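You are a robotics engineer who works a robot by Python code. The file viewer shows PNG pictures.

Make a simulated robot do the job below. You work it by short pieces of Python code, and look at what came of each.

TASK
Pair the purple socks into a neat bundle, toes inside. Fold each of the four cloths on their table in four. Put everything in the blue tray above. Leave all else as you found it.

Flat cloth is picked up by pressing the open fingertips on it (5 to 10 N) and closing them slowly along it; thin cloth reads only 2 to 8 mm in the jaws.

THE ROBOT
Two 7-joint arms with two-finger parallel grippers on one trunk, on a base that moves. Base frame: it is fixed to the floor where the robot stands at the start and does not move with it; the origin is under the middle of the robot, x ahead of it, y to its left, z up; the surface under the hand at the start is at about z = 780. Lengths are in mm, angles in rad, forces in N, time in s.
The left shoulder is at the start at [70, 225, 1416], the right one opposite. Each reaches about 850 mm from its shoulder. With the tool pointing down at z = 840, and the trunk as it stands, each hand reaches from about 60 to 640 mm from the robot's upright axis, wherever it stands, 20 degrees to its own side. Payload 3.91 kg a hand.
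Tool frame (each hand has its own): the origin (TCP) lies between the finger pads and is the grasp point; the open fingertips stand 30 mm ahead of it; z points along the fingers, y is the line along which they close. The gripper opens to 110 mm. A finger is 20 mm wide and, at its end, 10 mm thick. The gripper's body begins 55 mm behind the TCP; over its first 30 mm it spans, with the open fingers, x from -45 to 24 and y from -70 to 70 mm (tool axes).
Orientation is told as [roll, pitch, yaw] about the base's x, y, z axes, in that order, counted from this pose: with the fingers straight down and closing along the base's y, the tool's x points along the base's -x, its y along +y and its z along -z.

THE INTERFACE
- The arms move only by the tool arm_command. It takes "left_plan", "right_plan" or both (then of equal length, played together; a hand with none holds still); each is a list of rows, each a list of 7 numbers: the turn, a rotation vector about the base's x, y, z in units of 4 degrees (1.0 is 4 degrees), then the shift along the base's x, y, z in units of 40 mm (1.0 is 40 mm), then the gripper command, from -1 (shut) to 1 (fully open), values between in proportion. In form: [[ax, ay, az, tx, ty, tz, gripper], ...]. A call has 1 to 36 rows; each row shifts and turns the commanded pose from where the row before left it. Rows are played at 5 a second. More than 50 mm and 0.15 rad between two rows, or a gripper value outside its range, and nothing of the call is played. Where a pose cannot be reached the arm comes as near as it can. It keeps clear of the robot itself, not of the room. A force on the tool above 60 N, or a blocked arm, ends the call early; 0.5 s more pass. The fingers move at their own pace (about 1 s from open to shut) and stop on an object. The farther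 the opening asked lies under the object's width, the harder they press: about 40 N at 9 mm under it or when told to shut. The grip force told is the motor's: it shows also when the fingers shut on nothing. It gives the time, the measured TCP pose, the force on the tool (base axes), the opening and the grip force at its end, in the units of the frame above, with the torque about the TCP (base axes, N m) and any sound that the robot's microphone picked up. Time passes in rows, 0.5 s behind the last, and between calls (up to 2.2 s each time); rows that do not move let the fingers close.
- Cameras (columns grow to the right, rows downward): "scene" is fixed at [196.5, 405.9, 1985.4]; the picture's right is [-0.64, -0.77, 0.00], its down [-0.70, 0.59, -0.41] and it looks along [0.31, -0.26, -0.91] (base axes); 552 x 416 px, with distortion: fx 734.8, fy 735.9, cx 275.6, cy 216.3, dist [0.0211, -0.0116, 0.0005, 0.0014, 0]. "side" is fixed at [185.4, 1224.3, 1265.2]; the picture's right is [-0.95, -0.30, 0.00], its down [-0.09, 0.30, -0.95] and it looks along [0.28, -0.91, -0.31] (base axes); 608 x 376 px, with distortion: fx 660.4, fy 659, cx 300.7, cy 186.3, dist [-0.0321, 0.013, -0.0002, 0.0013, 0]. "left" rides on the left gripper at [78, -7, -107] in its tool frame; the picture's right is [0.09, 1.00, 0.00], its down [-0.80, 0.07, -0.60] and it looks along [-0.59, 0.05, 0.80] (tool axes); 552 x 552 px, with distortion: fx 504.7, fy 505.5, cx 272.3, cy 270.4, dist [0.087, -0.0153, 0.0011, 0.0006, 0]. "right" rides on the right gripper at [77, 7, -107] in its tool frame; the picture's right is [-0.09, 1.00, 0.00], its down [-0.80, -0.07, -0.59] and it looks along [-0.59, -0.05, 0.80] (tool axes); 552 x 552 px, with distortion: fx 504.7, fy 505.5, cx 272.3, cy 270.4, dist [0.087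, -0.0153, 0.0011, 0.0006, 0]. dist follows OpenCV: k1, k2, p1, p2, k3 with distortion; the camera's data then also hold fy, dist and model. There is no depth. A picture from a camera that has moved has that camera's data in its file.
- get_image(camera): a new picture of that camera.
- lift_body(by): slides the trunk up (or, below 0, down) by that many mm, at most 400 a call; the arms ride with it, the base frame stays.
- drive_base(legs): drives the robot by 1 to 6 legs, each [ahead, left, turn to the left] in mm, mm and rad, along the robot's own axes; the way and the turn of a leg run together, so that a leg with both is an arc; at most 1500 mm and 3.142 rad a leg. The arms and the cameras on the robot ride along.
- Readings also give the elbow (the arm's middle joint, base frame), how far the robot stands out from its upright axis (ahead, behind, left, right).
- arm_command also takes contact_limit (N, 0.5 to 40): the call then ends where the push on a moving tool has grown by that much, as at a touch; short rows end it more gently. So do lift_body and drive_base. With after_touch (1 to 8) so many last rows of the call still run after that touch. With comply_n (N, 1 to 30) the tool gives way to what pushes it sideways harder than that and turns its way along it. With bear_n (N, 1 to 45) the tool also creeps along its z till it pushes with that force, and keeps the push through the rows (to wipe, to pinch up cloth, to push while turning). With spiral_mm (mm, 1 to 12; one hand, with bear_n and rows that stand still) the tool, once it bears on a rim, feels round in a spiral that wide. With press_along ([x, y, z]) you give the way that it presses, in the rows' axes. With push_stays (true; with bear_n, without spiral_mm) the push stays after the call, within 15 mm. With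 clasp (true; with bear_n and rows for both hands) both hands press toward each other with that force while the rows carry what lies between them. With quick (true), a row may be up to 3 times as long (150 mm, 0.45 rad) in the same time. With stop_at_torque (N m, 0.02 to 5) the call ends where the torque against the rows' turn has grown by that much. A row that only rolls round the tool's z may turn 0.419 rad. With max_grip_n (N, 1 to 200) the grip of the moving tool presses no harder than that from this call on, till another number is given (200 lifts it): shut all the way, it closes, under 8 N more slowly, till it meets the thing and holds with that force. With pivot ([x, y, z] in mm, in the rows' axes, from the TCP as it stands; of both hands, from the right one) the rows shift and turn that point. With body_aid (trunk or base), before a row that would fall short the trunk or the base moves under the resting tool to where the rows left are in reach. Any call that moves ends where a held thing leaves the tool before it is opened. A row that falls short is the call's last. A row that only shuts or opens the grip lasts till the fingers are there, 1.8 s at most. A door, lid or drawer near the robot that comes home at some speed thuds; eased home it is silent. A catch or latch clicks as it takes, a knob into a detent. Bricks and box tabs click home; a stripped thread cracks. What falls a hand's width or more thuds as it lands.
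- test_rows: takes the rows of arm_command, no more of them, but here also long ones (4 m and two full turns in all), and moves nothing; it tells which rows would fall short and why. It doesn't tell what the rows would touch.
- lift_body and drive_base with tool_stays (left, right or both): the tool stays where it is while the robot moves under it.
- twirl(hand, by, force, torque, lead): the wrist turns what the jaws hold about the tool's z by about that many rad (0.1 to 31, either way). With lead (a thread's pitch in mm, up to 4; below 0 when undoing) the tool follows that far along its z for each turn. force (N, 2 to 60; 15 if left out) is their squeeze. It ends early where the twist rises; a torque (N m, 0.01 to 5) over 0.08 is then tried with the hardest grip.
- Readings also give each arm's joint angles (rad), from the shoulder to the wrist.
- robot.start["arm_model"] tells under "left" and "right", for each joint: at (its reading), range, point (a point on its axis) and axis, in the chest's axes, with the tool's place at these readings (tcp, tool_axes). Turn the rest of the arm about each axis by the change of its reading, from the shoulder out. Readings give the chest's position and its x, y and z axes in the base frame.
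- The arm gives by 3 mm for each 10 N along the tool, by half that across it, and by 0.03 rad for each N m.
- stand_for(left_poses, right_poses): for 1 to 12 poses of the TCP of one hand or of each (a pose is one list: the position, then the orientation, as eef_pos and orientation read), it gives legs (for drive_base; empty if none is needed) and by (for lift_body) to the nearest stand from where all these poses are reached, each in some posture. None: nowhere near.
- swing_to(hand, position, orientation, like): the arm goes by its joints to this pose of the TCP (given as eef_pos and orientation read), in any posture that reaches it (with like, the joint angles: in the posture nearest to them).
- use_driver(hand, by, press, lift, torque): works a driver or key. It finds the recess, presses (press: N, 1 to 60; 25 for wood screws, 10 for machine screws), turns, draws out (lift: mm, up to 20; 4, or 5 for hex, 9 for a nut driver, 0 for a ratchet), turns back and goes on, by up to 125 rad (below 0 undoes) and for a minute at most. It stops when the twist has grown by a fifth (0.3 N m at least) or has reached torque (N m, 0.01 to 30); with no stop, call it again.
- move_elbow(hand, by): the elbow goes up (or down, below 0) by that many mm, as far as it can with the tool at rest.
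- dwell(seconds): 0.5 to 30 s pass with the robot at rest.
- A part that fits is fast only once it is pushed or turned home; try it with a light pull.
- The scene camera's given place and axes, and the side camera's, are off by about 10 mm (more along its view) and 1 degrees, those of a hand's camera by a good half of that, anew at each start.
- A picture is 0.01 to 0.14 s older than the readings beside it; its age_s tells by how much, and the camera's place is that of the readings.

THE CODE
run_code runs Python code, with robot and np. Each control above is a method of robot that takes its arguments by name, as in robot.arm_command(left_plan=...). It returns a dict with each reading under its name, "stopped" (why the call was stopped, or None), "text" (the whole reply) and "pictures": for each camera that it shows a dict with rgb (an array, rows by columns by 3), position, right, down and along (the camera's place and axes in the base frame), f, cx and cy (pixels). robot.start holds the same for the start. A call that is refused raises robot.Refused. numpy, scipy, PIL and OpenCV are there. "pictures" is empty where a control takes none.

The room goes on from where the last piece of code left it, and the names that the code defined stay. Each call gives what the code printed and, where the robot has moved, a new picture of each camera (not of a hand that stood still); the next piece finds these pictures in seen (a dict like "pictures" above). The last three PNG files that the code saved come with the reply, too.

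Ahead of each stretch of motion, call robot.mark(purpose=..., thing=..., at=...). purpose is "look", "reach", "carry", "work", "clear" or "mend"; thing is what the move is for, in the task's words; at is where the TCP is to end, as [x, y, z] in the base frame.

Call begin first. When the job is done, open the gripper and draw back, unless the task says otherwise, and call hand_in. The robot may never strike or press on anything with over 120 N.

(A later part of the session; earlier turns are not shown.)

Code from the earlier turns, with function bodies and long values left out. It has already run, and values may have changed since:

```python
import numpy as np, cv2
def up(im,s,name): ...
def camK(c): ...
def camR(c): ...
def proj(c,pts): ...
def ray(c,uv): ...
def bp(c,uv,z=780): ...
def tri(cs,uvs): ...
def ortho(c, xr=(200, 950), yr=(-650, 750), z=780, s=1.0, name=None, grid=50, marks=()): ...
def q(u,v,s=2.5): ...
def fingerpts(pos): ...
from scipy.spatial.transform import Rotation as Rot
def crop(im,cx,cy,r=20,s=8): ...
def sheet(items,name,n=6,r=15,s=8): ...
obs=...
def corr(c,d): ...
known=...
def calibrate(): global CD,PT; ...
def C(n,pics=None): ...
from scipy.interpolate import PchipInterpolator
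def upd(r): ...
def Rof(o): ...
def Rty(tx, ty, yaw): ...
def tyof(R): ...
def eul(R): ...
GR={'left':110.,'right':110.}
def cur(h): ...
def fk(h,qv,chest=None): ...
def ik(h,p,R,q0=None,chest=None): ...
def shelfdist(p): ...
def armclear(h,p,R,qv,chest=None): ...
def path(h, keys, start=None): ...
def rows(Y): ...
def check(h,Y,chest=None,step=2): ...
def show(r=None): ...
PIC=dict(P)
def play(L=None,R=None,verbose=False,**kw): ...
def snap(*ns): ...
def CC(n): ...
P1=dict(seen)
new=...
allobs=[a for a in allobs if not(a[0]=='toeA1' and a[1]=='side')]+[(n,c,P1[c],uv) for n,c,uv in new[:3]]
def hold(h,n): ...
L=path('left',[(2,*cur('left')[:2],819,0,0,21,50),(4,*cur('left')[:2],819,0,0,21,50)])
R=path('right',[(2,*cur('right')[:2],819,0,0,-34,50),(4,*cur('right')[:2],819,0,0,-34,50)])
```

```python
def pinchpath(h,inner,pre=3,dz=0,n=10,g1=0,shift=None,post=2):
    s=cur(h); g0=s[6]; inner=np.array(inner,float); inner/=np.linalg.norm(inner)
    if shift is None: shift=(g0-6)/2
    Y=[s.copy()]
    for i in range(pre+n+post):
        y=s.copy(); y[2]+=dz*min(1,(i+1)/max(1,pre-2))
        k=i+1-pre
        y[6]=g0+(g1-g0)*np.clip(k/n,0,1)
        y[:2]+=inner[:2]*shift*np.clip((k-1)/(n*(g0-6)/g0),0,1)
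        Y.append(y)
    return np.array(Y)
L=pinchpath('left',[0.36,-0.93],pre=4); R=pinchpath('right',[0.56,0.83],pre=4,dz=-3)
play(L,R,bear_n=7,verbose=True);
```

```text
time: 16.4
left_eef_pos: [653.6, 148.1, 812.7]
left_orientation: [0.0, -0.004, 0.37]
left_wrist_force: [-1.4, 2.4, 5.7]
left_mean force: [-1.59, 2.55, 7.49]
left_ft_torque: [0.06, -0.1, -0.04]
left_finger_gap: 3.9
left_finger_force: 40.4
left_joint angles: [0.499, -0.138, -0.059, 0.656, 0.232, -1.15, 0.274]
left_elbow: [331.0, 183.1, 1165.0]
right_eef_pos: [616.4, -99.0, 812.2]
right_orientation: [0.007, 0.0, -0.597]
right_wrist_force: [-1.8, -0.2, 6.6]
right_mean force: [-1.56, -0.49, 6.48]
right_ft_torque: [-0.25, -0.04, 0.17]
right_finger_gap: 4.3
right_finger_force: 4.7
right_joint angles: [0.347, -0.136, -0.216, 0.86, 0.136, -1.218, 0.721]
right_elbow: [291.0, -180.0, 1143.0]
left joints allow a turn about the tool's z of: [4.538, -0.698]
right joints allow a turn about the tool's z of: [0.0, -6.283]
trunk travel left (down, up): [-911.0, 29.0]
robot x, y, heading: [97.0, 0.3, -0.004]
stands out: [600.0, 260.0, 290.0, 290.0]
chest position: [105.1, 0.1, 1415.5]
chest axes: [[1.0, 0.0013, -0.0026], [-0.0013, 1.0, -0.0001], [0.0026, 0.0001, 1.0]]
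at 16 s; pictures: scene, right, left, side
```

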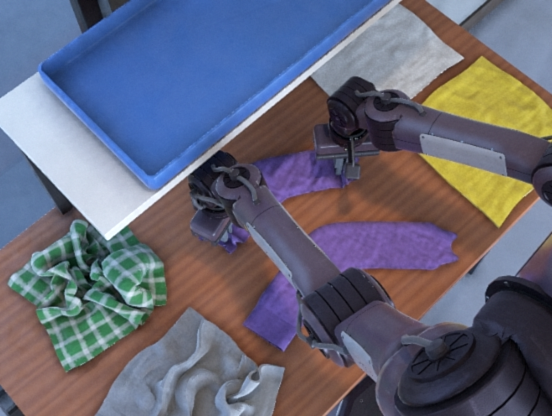

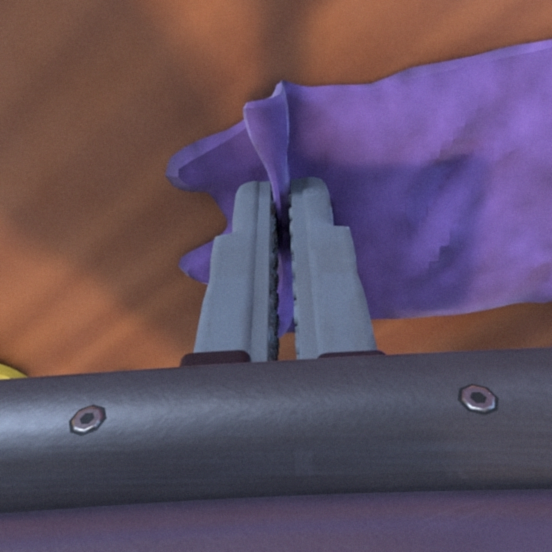

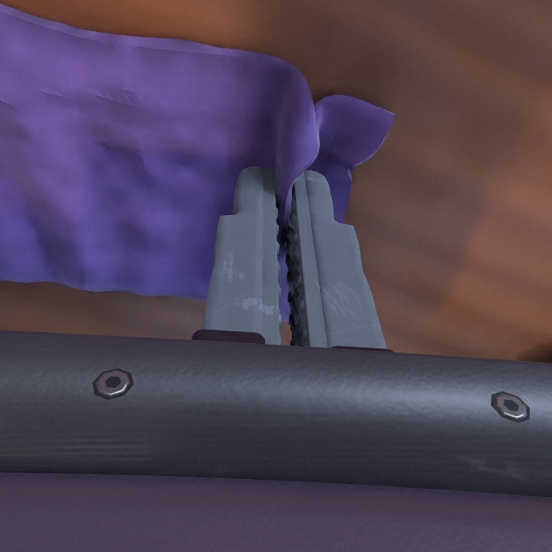

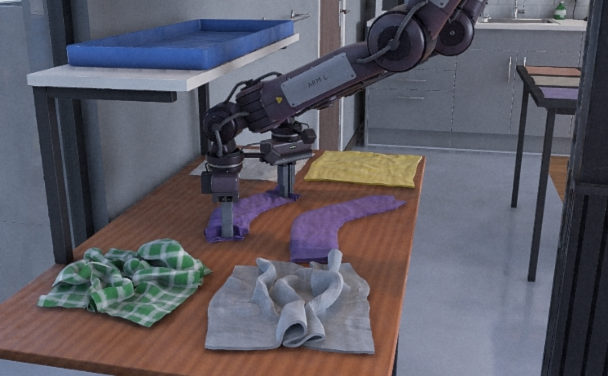

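```python
robot.mark(purpose='carry',thing='far purple sock',at=[481,151,822])
L=path('left',[(3,645,148,830,0,-7,21,0),(4,590,149,872,0,-20,19,0),(5,510,150,885,0,-18,16,0)])
R=path('right',[(3,608,-99,830,0,-7,-34,0),(4,543,-96,872,0,-20,-36,0),(5,451,-93,885,0,-18,-39,0)])
check('left',L,step=1);check('right',R,step=1)
play(L,R); show()
```

```text
left ik err max 0.0 shelf clearance [29, 30, 31, 31, 31, 42, 61, 78, 91, 104, 118, 132, 146, 146] q [-0.28 -0.   -0.27  1.74  0.37 -1.14  0.17]
right ik err max 0.0 shelf clearance [55, 54, 56, 59, 70, 92, 119, 140, 149, 159, 170, 183, 197, 197] q [-0.31  0.19 -0.62  1.81  0.56 -1.14  0.78]
left [508.7 149.6 883.2  -0.  -17.8  15.8] gap 3.9 grip 40.2 F [0.3, -0.2, -0.2] elbow [104.0, 218.0, 1123.0]
right [450.5 -92.3 882.6  -0.  -17.6 -38.6] gap 4.3 grip 4.4 F [-1.2, 1.0, -0.3] elbow [93.0, -267.0, 1129.0]
t 19.3 stopped None base [97.0, 0.3, -0.004] chest [104.2, 0.1, 1415.5]
at 19 s; pictures: scene, right, left, side
```

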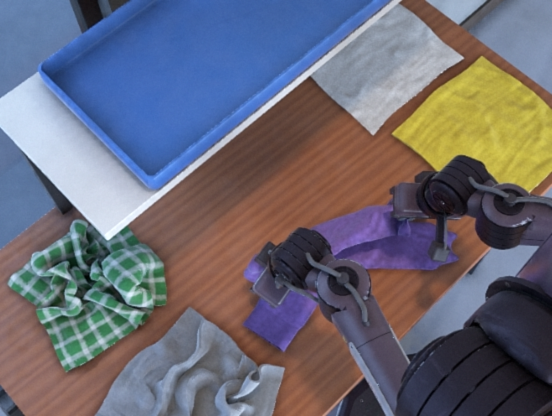

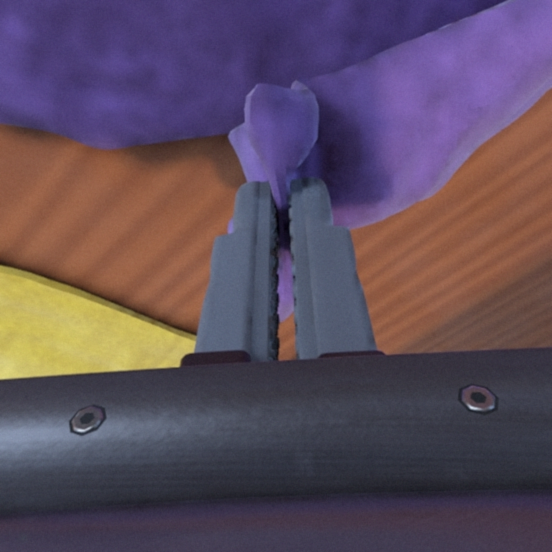

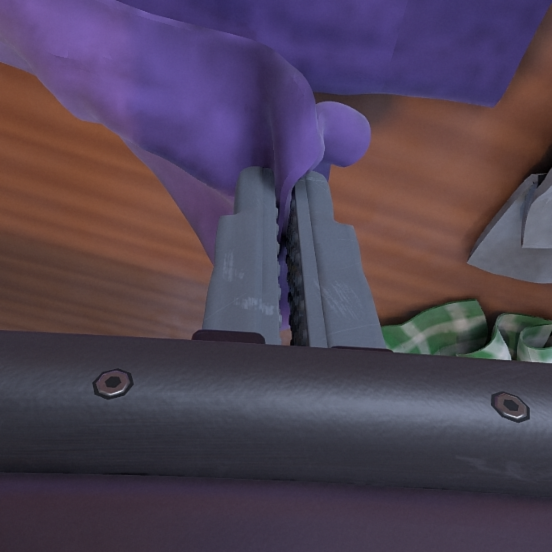

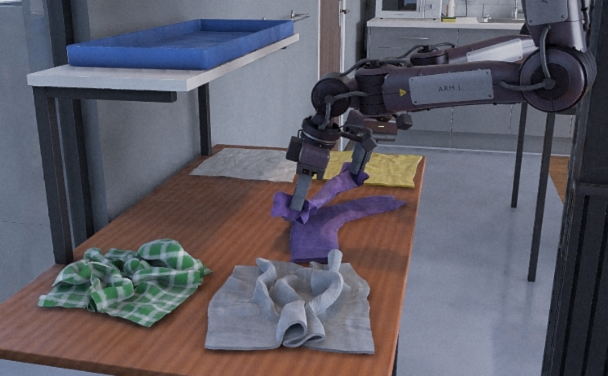

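```python
def zoom(n,box,s,name,avg=3):
    ims=[robot.get_image(camera=n)['pictures'][n] for i in range(avg)]
    c=dict(ims[-1]); c['rgb']=np.mean([i['rgb'].astype(float) for i in ims],0).astype(np.uint8); PIC[n]=c
    if name: up(c['rgb'][box[1]:box[3],box[0]:box[2]],s,name)
zoom('side',(240,140,420,290),7,'a.png'); zoom('scene',(220,170,480,370),5,'b.png')
```

```text
at 20 s; pictures: a.png, b.png
```

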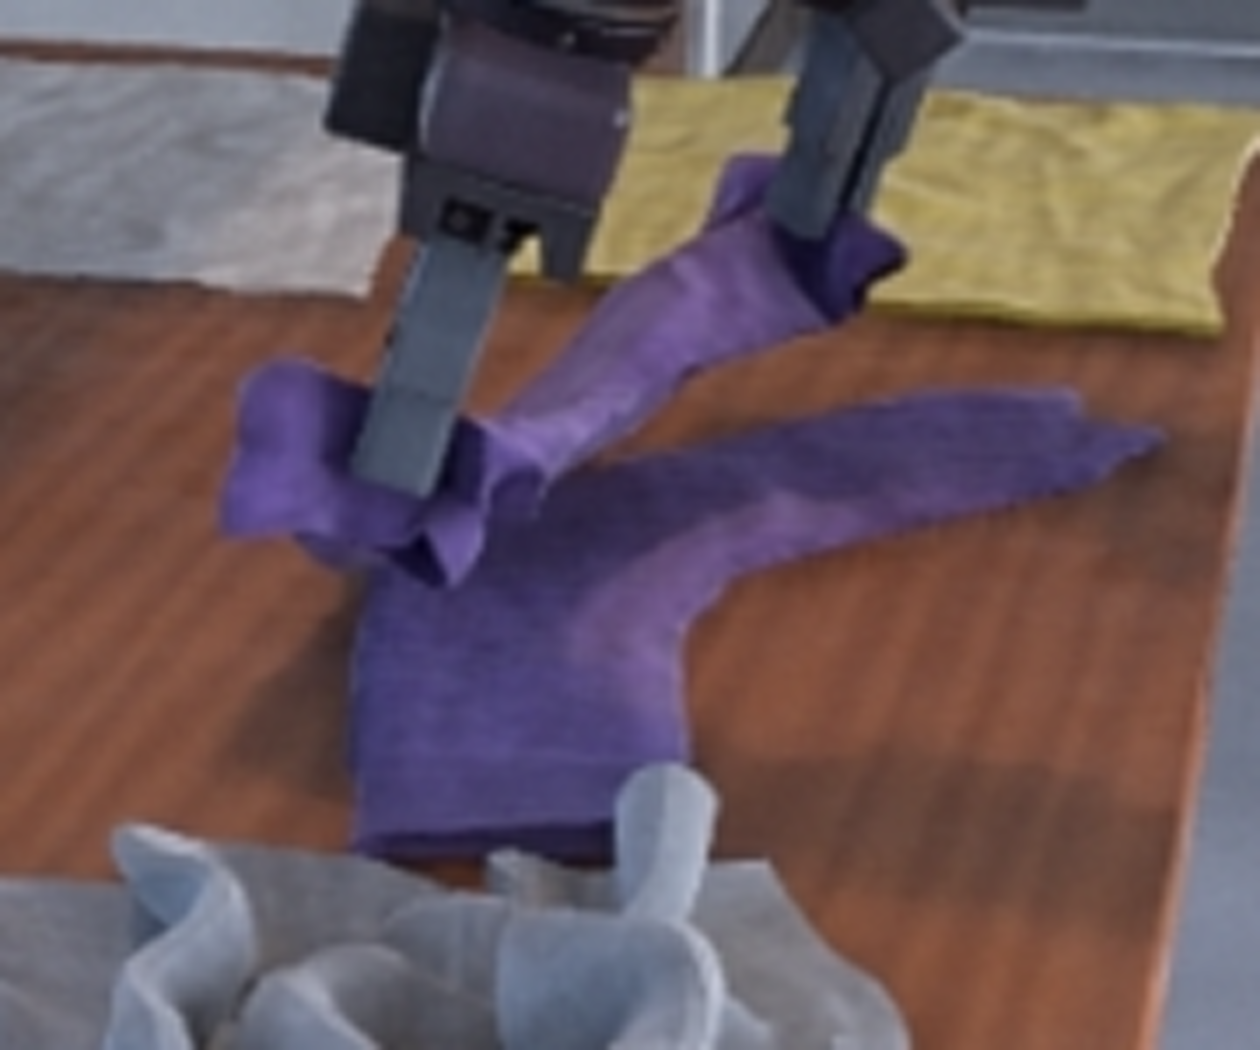

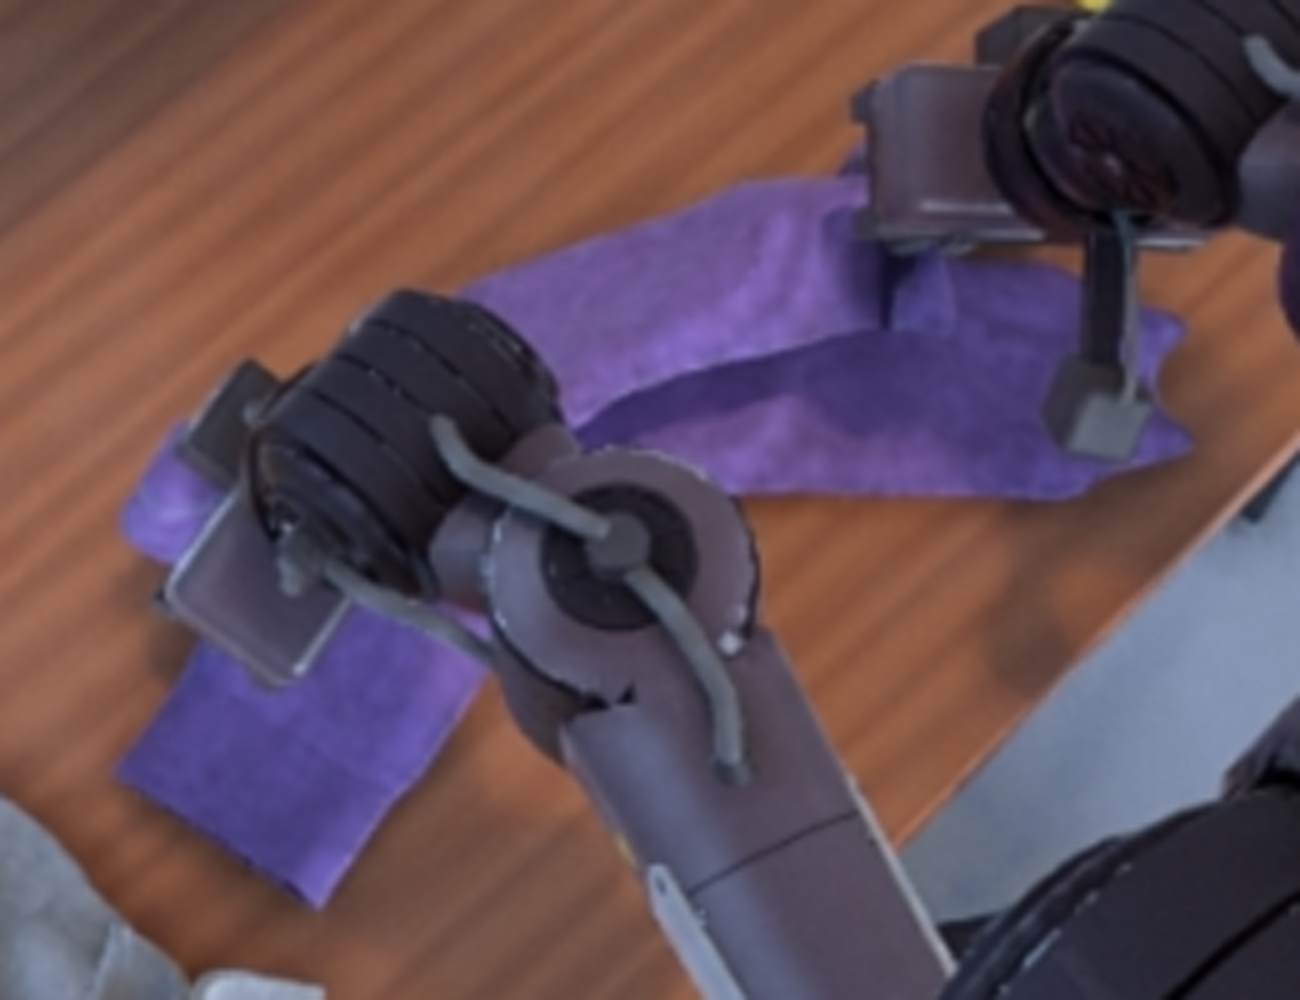

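```python
L=path('left',[(4,490,150.5,848,0,-9,15,0),(5,480,151.5,819,0,0,15,0)])
R=path('right',[(4,429,-92,848,0,-9,-40,0),(5,417,-92,819,0,0,-40,0)])
play(L,R); show()
```

```text
left [480.2 151.1 818.4   0.    0.   15.2] gap 3.9 grip 40.6 F [0.6, 0.8, 1.9] elbow [142.0, 205.0, 1117.0]
right [417.1 -92.3 818.9   0.    0.  -40.2] gap 4.3 grip 4.1 F [-1.6, -0.5, 2.3] elbow [103.0, -220.0, 1123.0]
t 22.6 stopped None base [97.0, 0.3, -0.004] chest [103.9, 0.2, 1415.5]
at 23 s; pictures: scene, right, left, side
```

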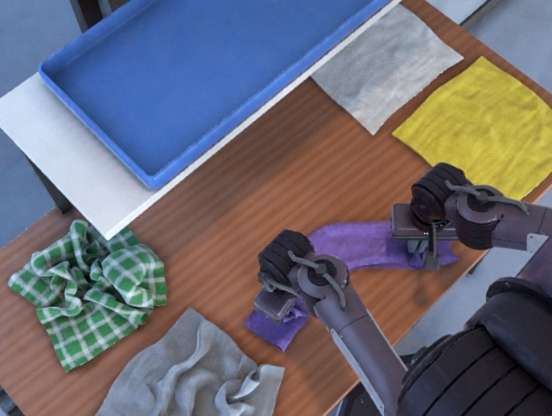

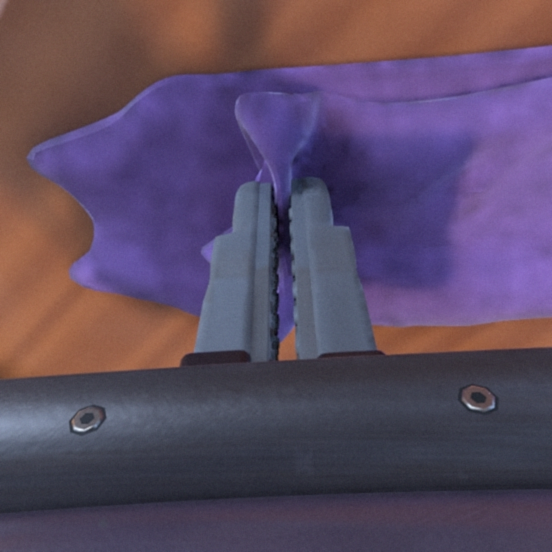

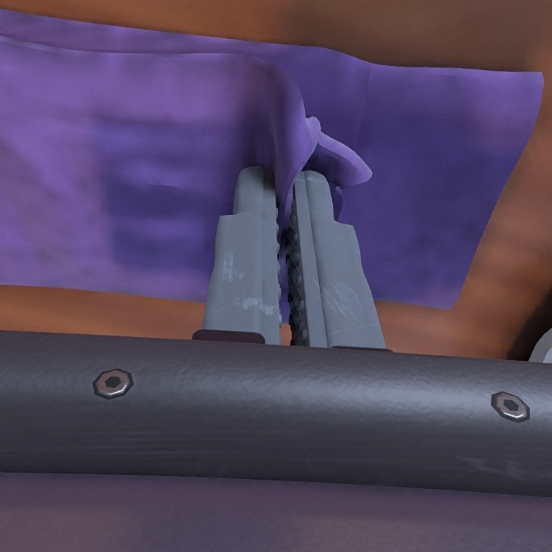

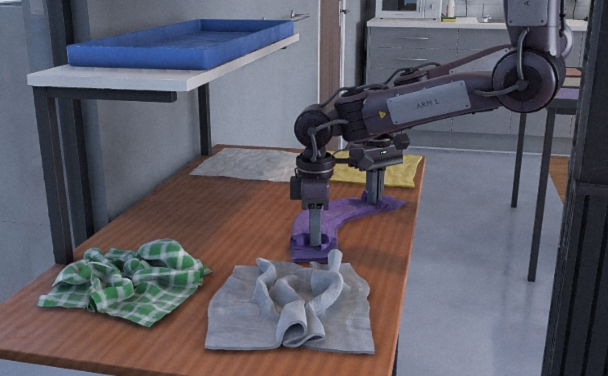

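```python
def openpath(h,outer,g1=52,n=6,dz=0,extra=(0,0),pre=0,post=1):
    s=cur(h); outer=np.array(outer,float); outer/=np.linalg.norm(outer); Y=[s.copy()]
    for i in range(pre+n+post):
        y=s.copy(); k=i+1-pre
        f=min(1,(i+1)/max(1,pre)); y[2]+=dz*f; y[:2]+=np.array(extra)*f
        if k>0: y[6]=8+(g1-8)*np.clip((k-1)/(n-1),0,1)
        y[:2]+=outer[:2]*(g1-4)/2*np.clip((k-1)/n,0,1)
        Y.append(y)
    return np.array(Y)
robot.mark(purpose='clear',thing='far purple sock',at=[470,175,817])
L=openpath('left',[-0.26,0.966],g1=56,n=7,dz=-2,extra=(-3,0),pre=1); R=openpath('right',[-0.64,-0.766],g1=56,n=7,dz=-2.5,extra=(-3,2.5),pre=1)
play(L,R); show()
```

```text
left [470.5 176.4 815.9  -0.2   0.1  15.1] gap 55.8 grip 0.1 F [3.0, 0.0, 2.2] elbow [131.0, 206.0, 1118.0]
right [ 397.5 -110.3  815.7   -0.2   -0.   -40.2] gap 55.8 grip 0.0 F [1.7, 0.3, 1.8] elbow [82.0, -227.0, 1129.0]
t 24.9 stopped None base [97.0, 0.3, -0.004] chest [103.7, 0.2, 1415.5]
at 25 s; pictures: scene, right, left, side
```

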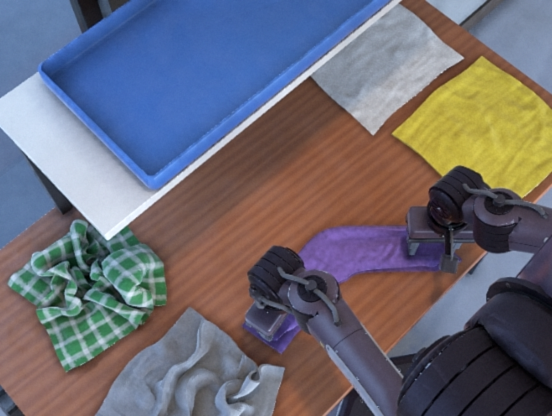

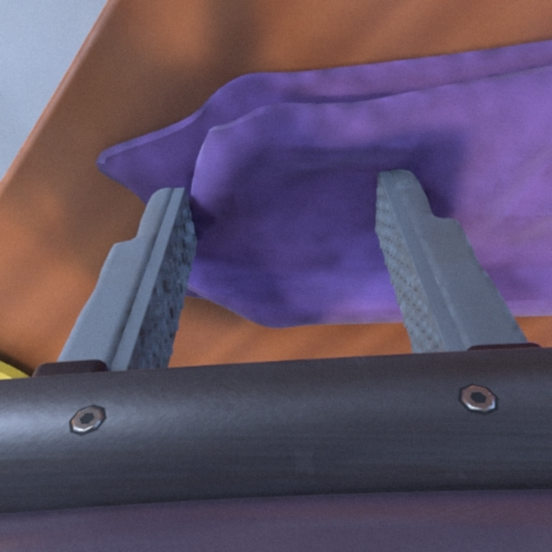

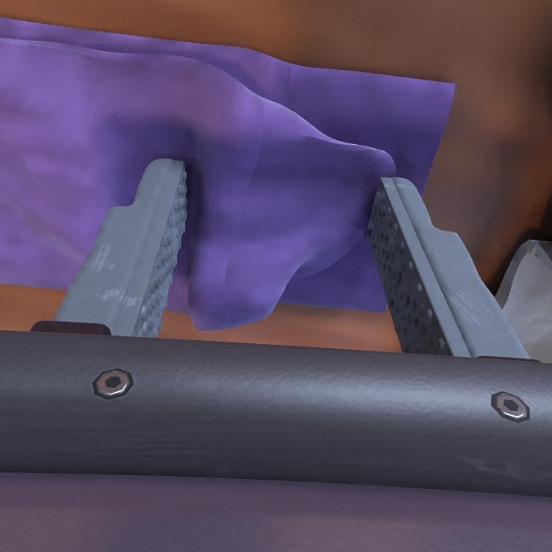

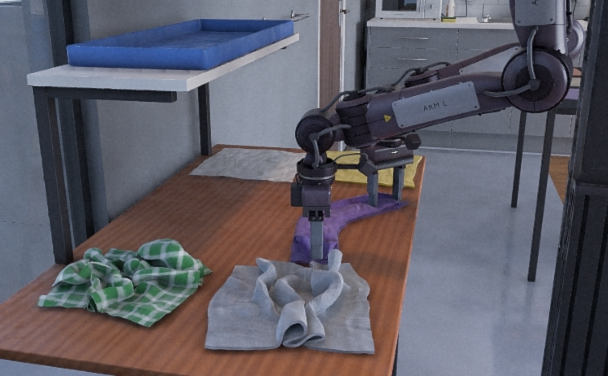

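```python
robot.mark(purpose='reach',thing='toes of the purple socks',at=[385,-128,870])
L=path('left',[(3,468,186,838,0,0,15,76),(11,425,215,915,0,0,15,76)])
R=path('right',[(3,392,-117,838,0,0,-36,76),(11,372,-142,885,0,0,42,104)])
check('right',R)
play(L,R); show()
zoom('side',(240,140,420,290),7,'a.png'); zoom('scene',(220,170,480,370),5,None)
ortho(CC('scene'),xr=(320,620),yr=(-230,280),z=788,s=2.5,name='o1.png',grid=20);
```

```text
right ik err max 0.0 shelf clearance [231, 230, 231, 233, 235, 238, 241, 245, 245] q [-0.48  0.21 -0.3   1.95 -0.28 -1.43 -0.09]
Traceback (most recent call last):
  File "code17", line 6, in <module>
    play(L,R); show()
    ~~~~^^^^^
  File "code6", line 70, in play
    if R is not None: a['right_plan']=rows(R)
                                      ~~~~^^^
  File "code6", line 54, in rows
    assert np.linalg.norm(w)<0.149 and np.linalg.norm(d)<49.5,(np.linalg.norm(w),np.linalg.norm(d),len(out))
           ^^^^^^^^^^^^^^^^^^^^^^^^^^^^^^^^^^^^^^^^^^^^^^^^^^
AssertionError: (np.float64(0.1552299574971041), np.float64(4.719969865266155), 10)
at 25 s; pictures: none, as the robot has not moved
```

```python
def retime(*Ys,vmax=45,wmax=0.14):
    n=len(Ys[0])-1; t=np.arange(n+1); td=np.linspace(0,n,n*10+1)
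    D=[PchipInterpolator(t,Y,axis=0)(td) for Y in Ys]
    dt=np.full(n*10,0.1)
    for d in D:
        Rs=Rot.from_matrix([Rty(*y[3:6]) for y in d]); w=(Rs[1:]*Rs[:-1].inv()).magnitude()
        dt=np.maximum(dt,np.maximum(np.linalg.norm(np.diff(d[:,:3],axis=0),axis=1)/vmax,w/wmax))
    T=np.r_[0,np.cumsum(dt)]
    if T[-1]<n+1e-6: return list(Ys)
    m=int(np.ceil(T[-1])); tt=np.interp(np.linspace(0,T[-1],m+1),T,td)
    return [PchipInterpolator(t,Y,axis=0)(tt) for Y in Ys]
def play(L=None,R=None,verbose=False,**kw):
    hs=[(h,Y) for h,Y in(('left',L),('right',R)) if Y is not None]
    assert len({len(Y) for h,Y in hs})==1
    Ys=retime(*[Y for h,Y in hs]); n=len(Ys[0])-1
    parts=int(np.ceil(n/36)); cuts=np.linspace(0,n,parts+1).round().astype(int)
    for i0,i1 in zip(cuts[:-1],cuts[1:]):
        a={h+'_plan':rows(Y[i0:i1+1]) for (h,_),Y in zip(hs,Ys)}
        r=upd(robot.arm_command(**a,**kw)); PIC.update(r['pictures'])
        for (h,_),Y in zip(hs,Ys): GR[h]=Y[i1][6]
        if verbose or r['stopped'] or 'short' in r['text']: print(r['text'])
        if r['stopped']: break
    return r
play(L,R); show()
zoom('side',(240,140,420,290),7,'a.png'); zoom('scene',(220,170,480,370),5,None)
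ortho(CC('scene'),xr=(320,620),yr=(-230,280),z=788,s=2.5,name='o1.png',grid=20);
```

```text
left [425.  214.6 915.   -0.    0.1  15.2] gap 75.7 grip 0.1 F [0.9, -0.6, -0.5] elbow [68.0, 236.0, 1133.0]
right [ 371.9 -141.7  885.7    0.1    0.1   42.2] gap 102.6 grip 0.1 F [1.0, 1.0, 0.6] elbow [49.0, -282.0, 1147.0]
t 28.9 stopped None base [97.0, 0.3, -0.004] chest [103.0, -0.0, 1415.5]
at 29 s; pictures: scene, right, left, side, a.png, o1.png
```

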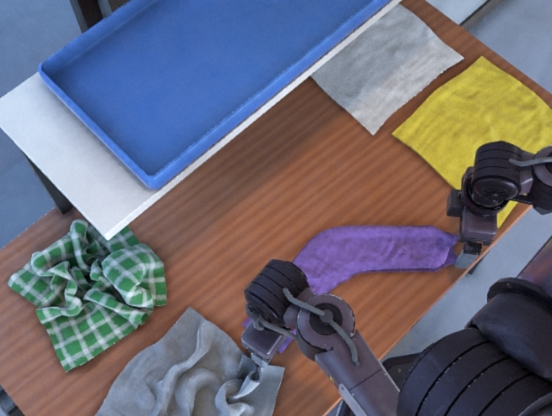

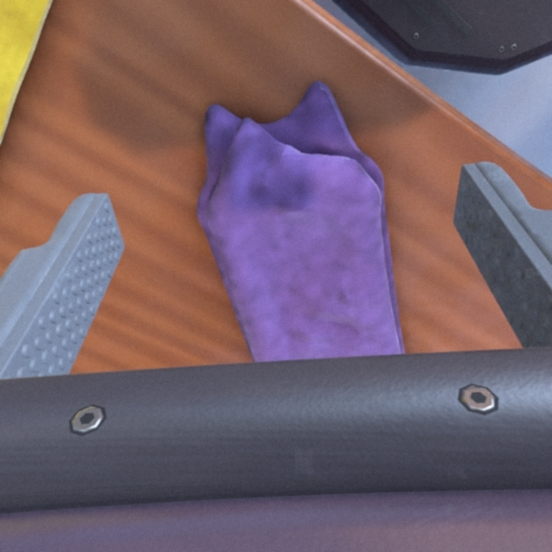

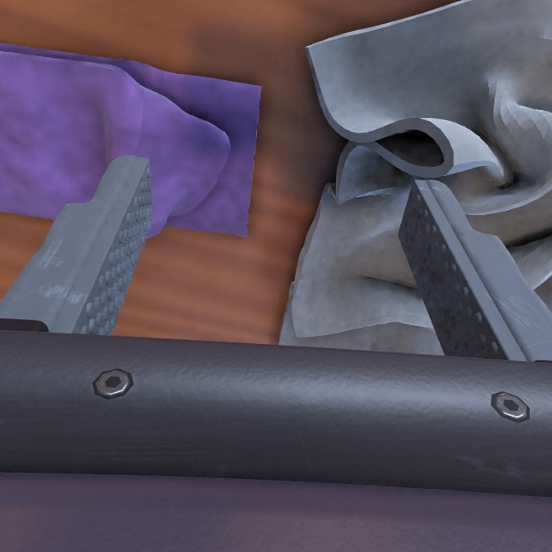

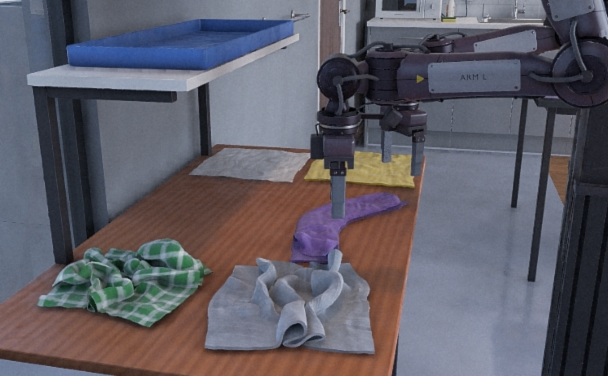

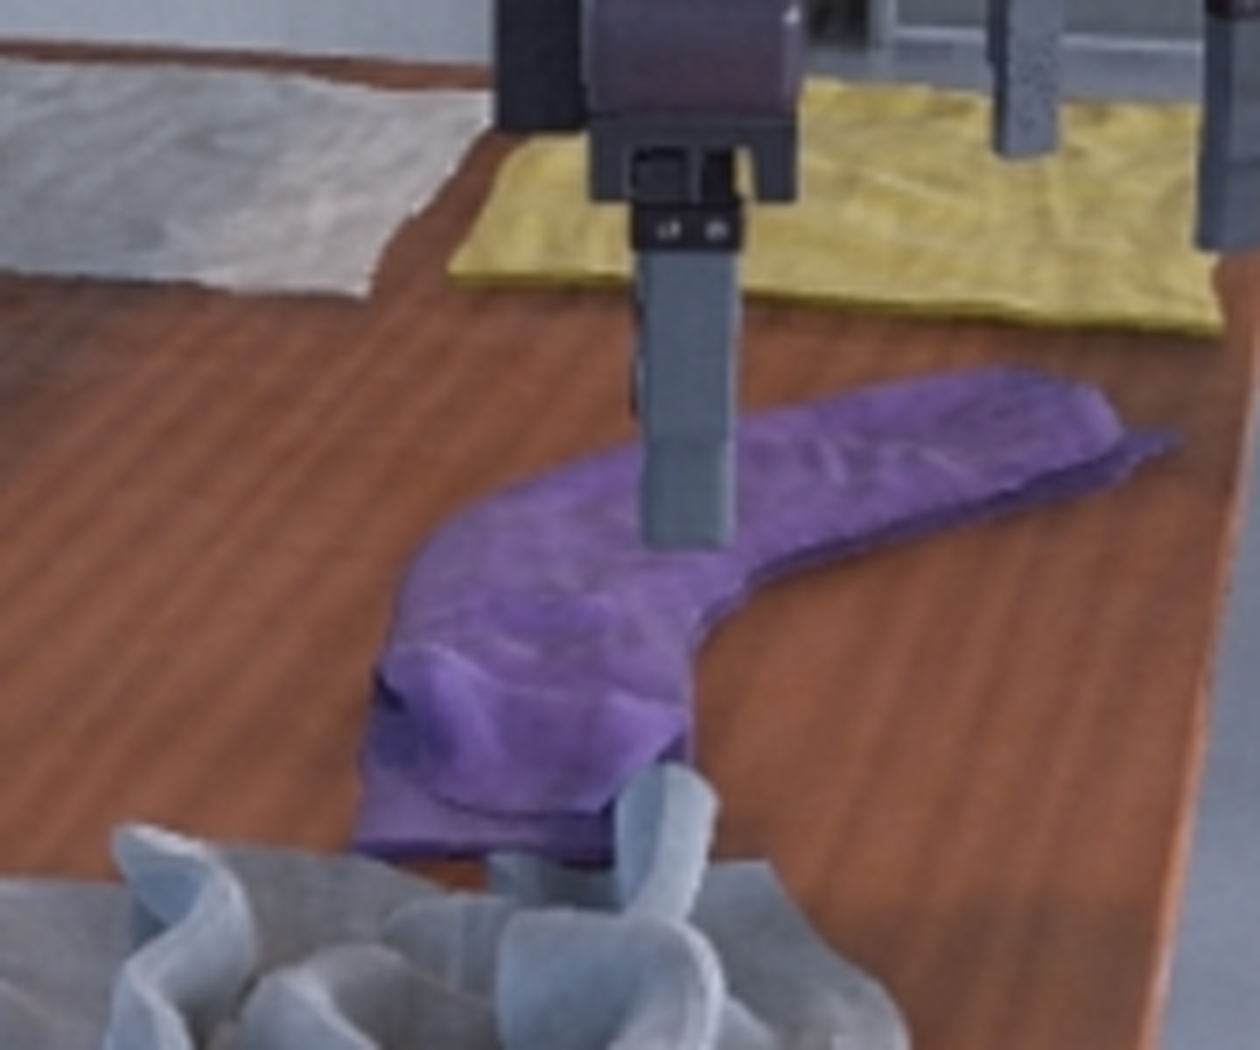

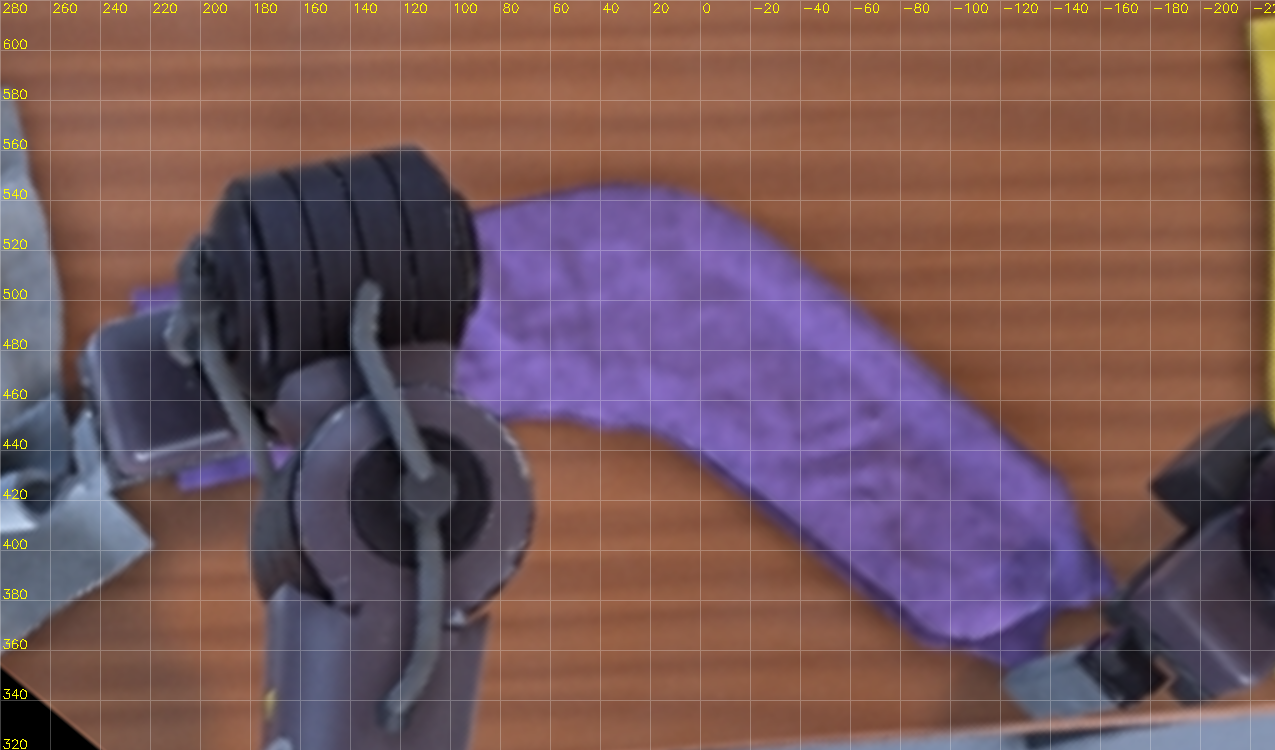

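```python
ortho(CC('right'),xr=(320,500),yr=(-200,0),z=786,s=4,name='o1.png',grid=20)
def lean(d,a,yaw):
    # body leans a degrees toward direction d (fingers point to -d); returns tx,ty,yaw
    d=np.array(d[:2],float); d/=np.linalg.norm(d); return (-d[1]*a,d[0]*a,yaw)
def tip2tcp(p,o,back=30): return np.array(p,float)-back*Rty(*o)[:,2]
def K(n,p,o,g,back=30): return (n,*tip2tcp(p,o,back),*o,g)
d1=np.array([0.64,0.768,0]); T0=np.array([370,-148,0.])
print(Rty(*lean(d1,45,50))[:,2])
qv=None
for m,z,a in [(27,790,-40),(60,830,0),(125,815,45),(125,815,55),(90,790,-40),(200,820,45)]:
    o=lean(d1,a,50); p=tip2tcp(T0+d1*m+[0,0,z],o,22); qv,e=ik('right',p,Rty(*o),qv); print(m,a,p.round(),round(e,1),qv,round(armclear('right',p,Rty(*o),qv)),fk('right',qv)[2][3].round())
```

```text
[-0.45 -0.54 -0.71]
27 -40 [ 378. -138.  807.] 0.0 [-0.58  0.27 -0.11  1.61 -0.55 -0.31 -0.22] 322 [  28. -306. 1162.]
60 0 [ 408. -102.  852.] 0.0 [-0.26  0.2  -0.43  1.72 -0.38 -1.38 -0.02] 210 [ 111. -279. 1125.]
125 45 [460. -40. 831.] 0.1 [ 0.53 -0.32 -0.68  0.38 -0.13 -1.76 -0.05] 117 [ 323. -120. 1181.]
125 55 [462. -38. 828.] 23.1 [ 0.58 -0.37 -0.7   0.24 -0.06 -1.79 -0.1 ] 123 [ 333. -105. 1194.]
90 -40 [419. -90. 807.] 0.1 [-0.47  0.09 -0.09  1.54 -0.54 -0.44 -0.34] 289 [  51. -252. 1140.]
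200 45 [508.  18. 836.] 37.9 [ 0.59 -0.37 -0.66  0.38 -0.13 -1.7  -0.04] 81 [ 334. -106. 1196.]
at 29 s; pictures: o1.png
```

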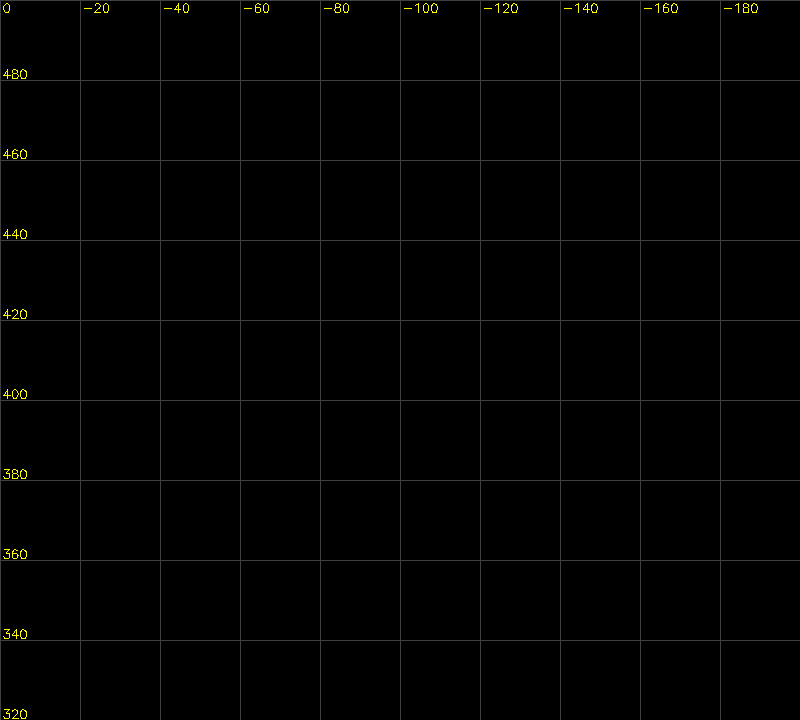

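```python
snap('right','left')
ortho(CC('right'),xr=(320,500),yr=(-200,0),z=786,s=4,name='o1.png',grid=20)
ortho(CC('left'),xr=(340,600),yr=(60,380),z=786,s=3,name='o2.png',grid=20)
c=CC('side')
for uv in [(562,200),(553,300),(547,360)]:
    d=ray(c,[uv])[0]
    print([ (c['position']+d*(y-c['position'][1])/d[1]).round() for y in(80,-80)])
```

```text
[array([ 62.,  80., 890.]), array([ 45., -80., 837.])]
[array([ 55.,  80., 700.]), array([ 36., -80., 620.])]
[array([ 51.,  80., 575.]), array([ 31., -80., 478.])]
at 29 s; pictures: o1.png, o2.png
```

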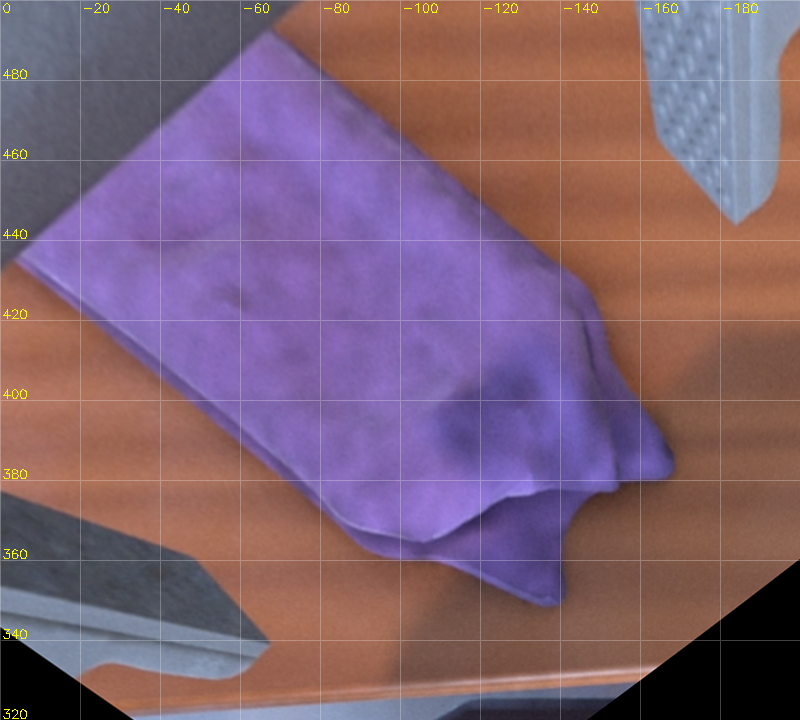

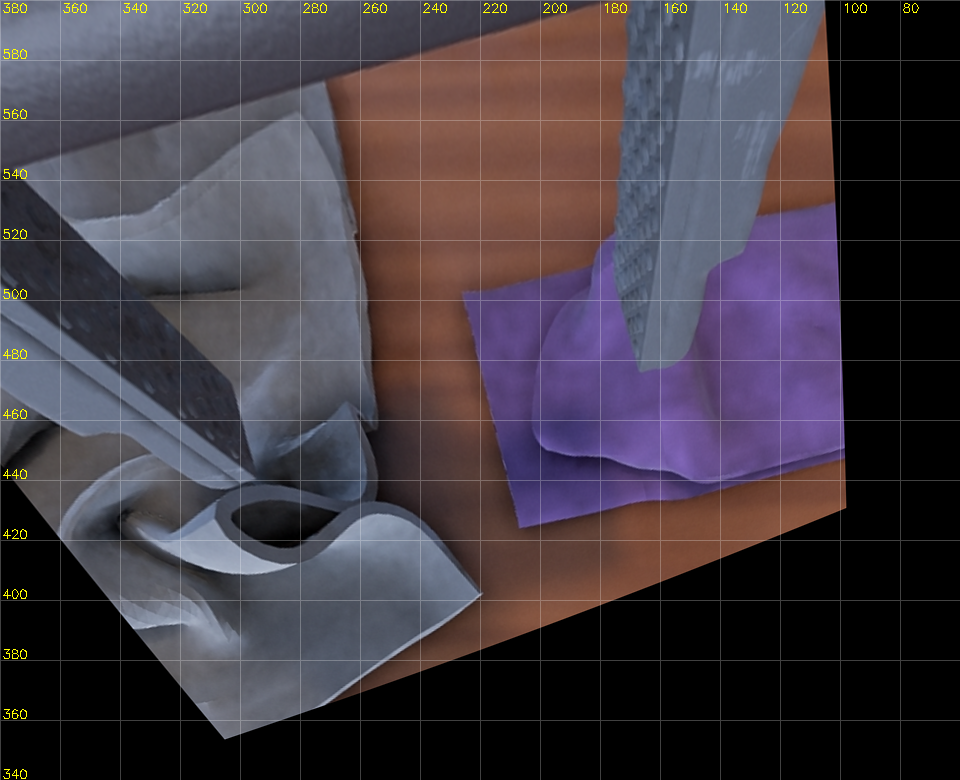

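```python
robot.mark(purpose='reach',thing='toes of the purple socks',at=[378,-137,811])
o=lean(d1,-35,50)
R=path('right',[K(6,[391,-122,808],o,98),K(4,[392,-120.5,786],o,96)])
check('right',R)
play(None,R); show()
```

```text
right ik err max 0.0 shelf clearance [245, 272, 289, 300, 306, 312, 312] q [-0.58  0.19 -0.07  1.66 -0.56 -0.47 -0.27]
left [425.2 214.4 914.9   0.1   0.1  15.2] gap 75.7 grip 0.0 F [0.7, 0.2, -1.0] elbow [69.0, 236.0, 1134.0]
right [ 381.6 -134.1  810.5   26.8  -22.3   49.8] gap 96.7 grip 0.1 F [-0.7, 1.4, 2.3] elbow [23.0, -272.0, 1159.0]
t 31.6 stopped None base [97.0, 0.3, -0.004] chest [102.9, -0.1, 1416.2]
at 32 s; pictures: scene, right, side
```

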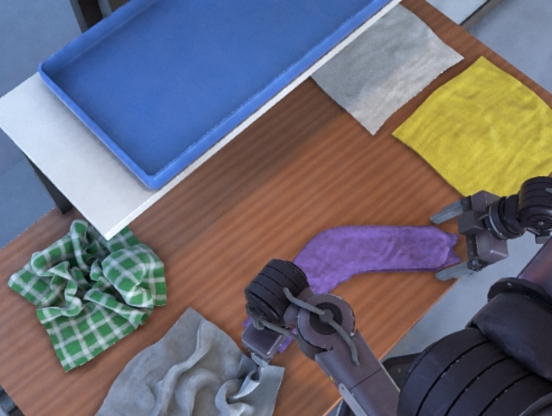

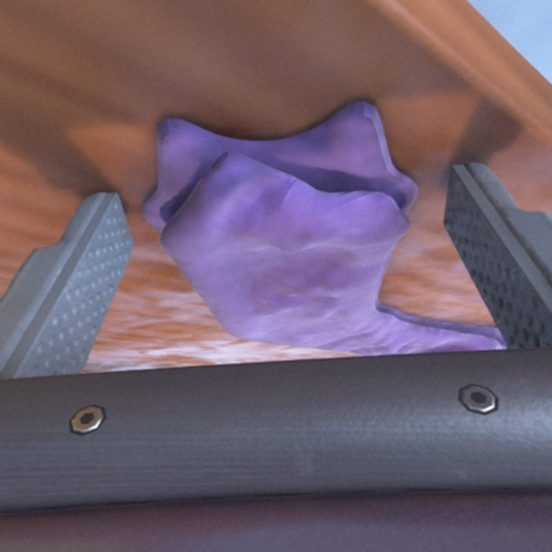

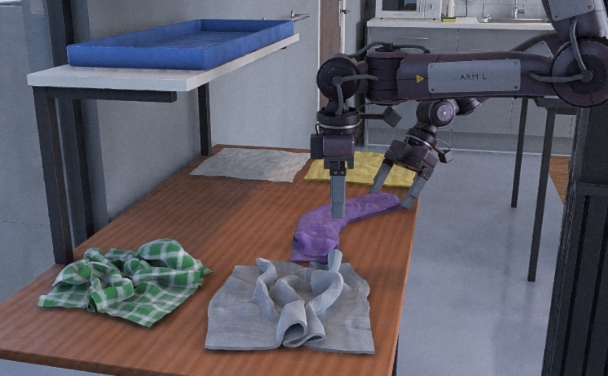

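```python
s=cur('right')
def gaps(h,gs,dz=0):
    s=cur(h); Y=[s.copy()]
    for g in gs:
        y=s.copy(); y[2]+=dz; y[6]=g; Y.append(y)
    return np.array(Y)
R=gaps('right',[96,96,84,72,60,50,40,30,20,10,0,0,0],dz=-1)
play(None,R,bear_n=4,press_along=[0,0,-1]); show()
```

```text
left [425.3 214.3 914.8   0.1   0.1  15.2] gap 75.7 grip 0.1 F [0.6, 0.1, -0.7] elbow [69.0, 236.0, 1134.0]
right [ 381.4 -134.1  810.3   26.6  -22.5   49.8] gap 7.8 grip 25.1 F [-2.4, 0.5, 2.8] elbow [22.0, -272.0, 1160.0]
t 36.5 stopped None base [97.0, 0.3, -0.004] chest [102.9, -0.3, 1416.1]
at 37 s; pictures: scene, right, side
```

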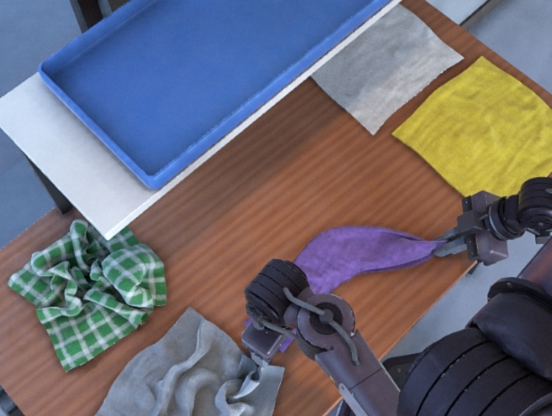

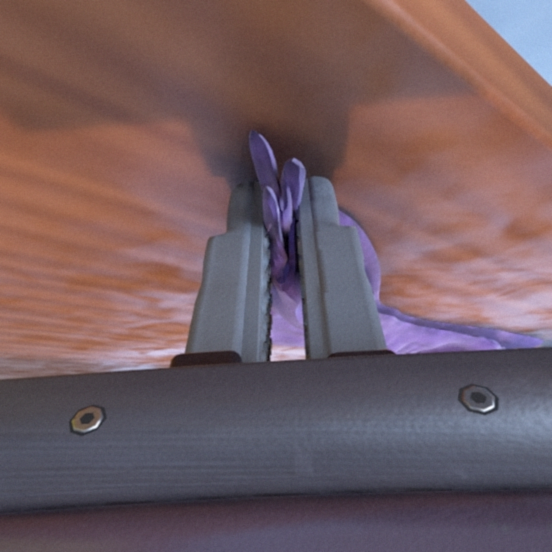

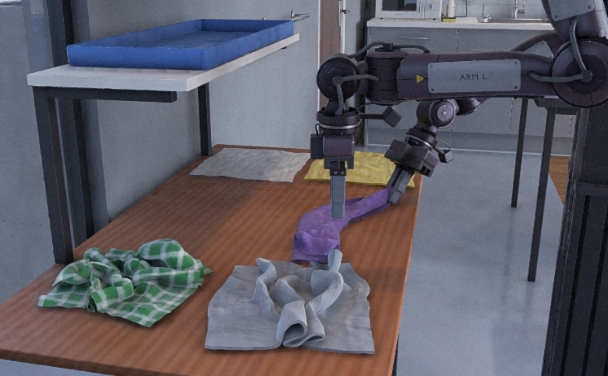

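```python
robot.mark(purpose='work',thing='purple socks',at=[463,-37,835])
def KM(n,m,z,a,g,yaw=50): return K(n,T0+d1*m+[0,0,z],lean(d1,a,yaw),g)
R=path('right',[KM(4,40,822,-20,0),KM(4,72,850,5,0),KM(4,108,843,28,0),KM(4,128,812,42,0)])
check('right',R); print(robot.test_rows(right_plan=rows(retime(R)[0]))['text'])
play(None,R); show()
zoom('side',(270,140,420,270),8,'a.png'); zoom('scene',(260,170,480,320),6,'b.png')
```

```text
right ik err max 0.0 shelf clearance [312, 291, 268, 234, 185, 141, 110, 100, 109, 109] q [ 0.48 -0.29 -0.68  0.5  -0.14 -1.78 -0.04]
right hand would fall short: row 14, 15, 16 (row 14: joint 5 at its end (1 is at the shoulder); short by 9.0 mm and 0.052 rad; no clear posture reaches the last pose from here; it does with the base 71.0 mm ahead and 71.0 to the left; it does with the tool turned by [0.454, -0.035, -0.244] rad about the base axes; with body_aid the robot looks for a place from which the rows are in reach)
time: 42.4
left_eef_pos: [425.3, 215.4, 915.0]
left_orientation: [0.0, 0.002, 0.265]
left_wrist_force: [-0.6, -1.0, -1.4]
left_ft_torque: [0.25, -0.07, 0.07]
left_finger_gap: 75.7
left_finger_force: 0.2
left_joint angles: [-0.421, 0.045, -0.12, 1.972, 0.318, -1.546, 0.073]
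left_elbow: [67.0, 236.0, 1134.0]
right_eef_pos: [452.7, -47.2, 863.3]
right_orientation: [0.003, 0.557, 0.873]
right_wrist_force: [0.5, 0.0, -0.1]
right_ft_torque: [0.06, 0.14, -0.09]
right_finger_gap: 7.4
right_finger_force: 24.7
right_joint angles: [1.047, -0.265, -2.161, 0.674, -1.459, 0.108, 1.765]
right_elbow: [413.0, -130.0, 1264.0]
right hand out of reach, approached as far as the arm can: row 14 (row 14: joint 5 at its end (1 is at the shoulder); short by 11.0 mm and 0.07 rad)
right joints allow a turn about the tool's z of: [1.222, -1.745]
trunk travel left (down, up): [-911.0, 29.0]
robot x, y, heading: [97.0, 0.3, -0.004]
stands out: [490.0, 260.0, 290.0, 290.0]
chest position: [105.4, 1.2, 1415.9]
chest axes: [[1.0, 0.0014, -0.0029], [-0.0014, 1.0, -0.0008], [0.0029, 0.0008, 1.0]]
left [425.3 215.4 915.   -0.    0.1  15.2] gap 75.7 grip 0.2 F [-0.6, -1.0, -1.4] elbow [67.0, 236.0, 1134.0]
right [452.7 -47.2 863.3 -24.3  20.6  50. ] gap 7.4 grip 24.7 F [0.5, 0.0, -0.1] elbow [413.0, -130.0, 1264.0]
t 42.4 stopped None base [97.0, 0.3, -0.004] chest [105.4, 1.2, 1415.9]
at 42 s; pictures: scene, right, side, a.png, b.png
```

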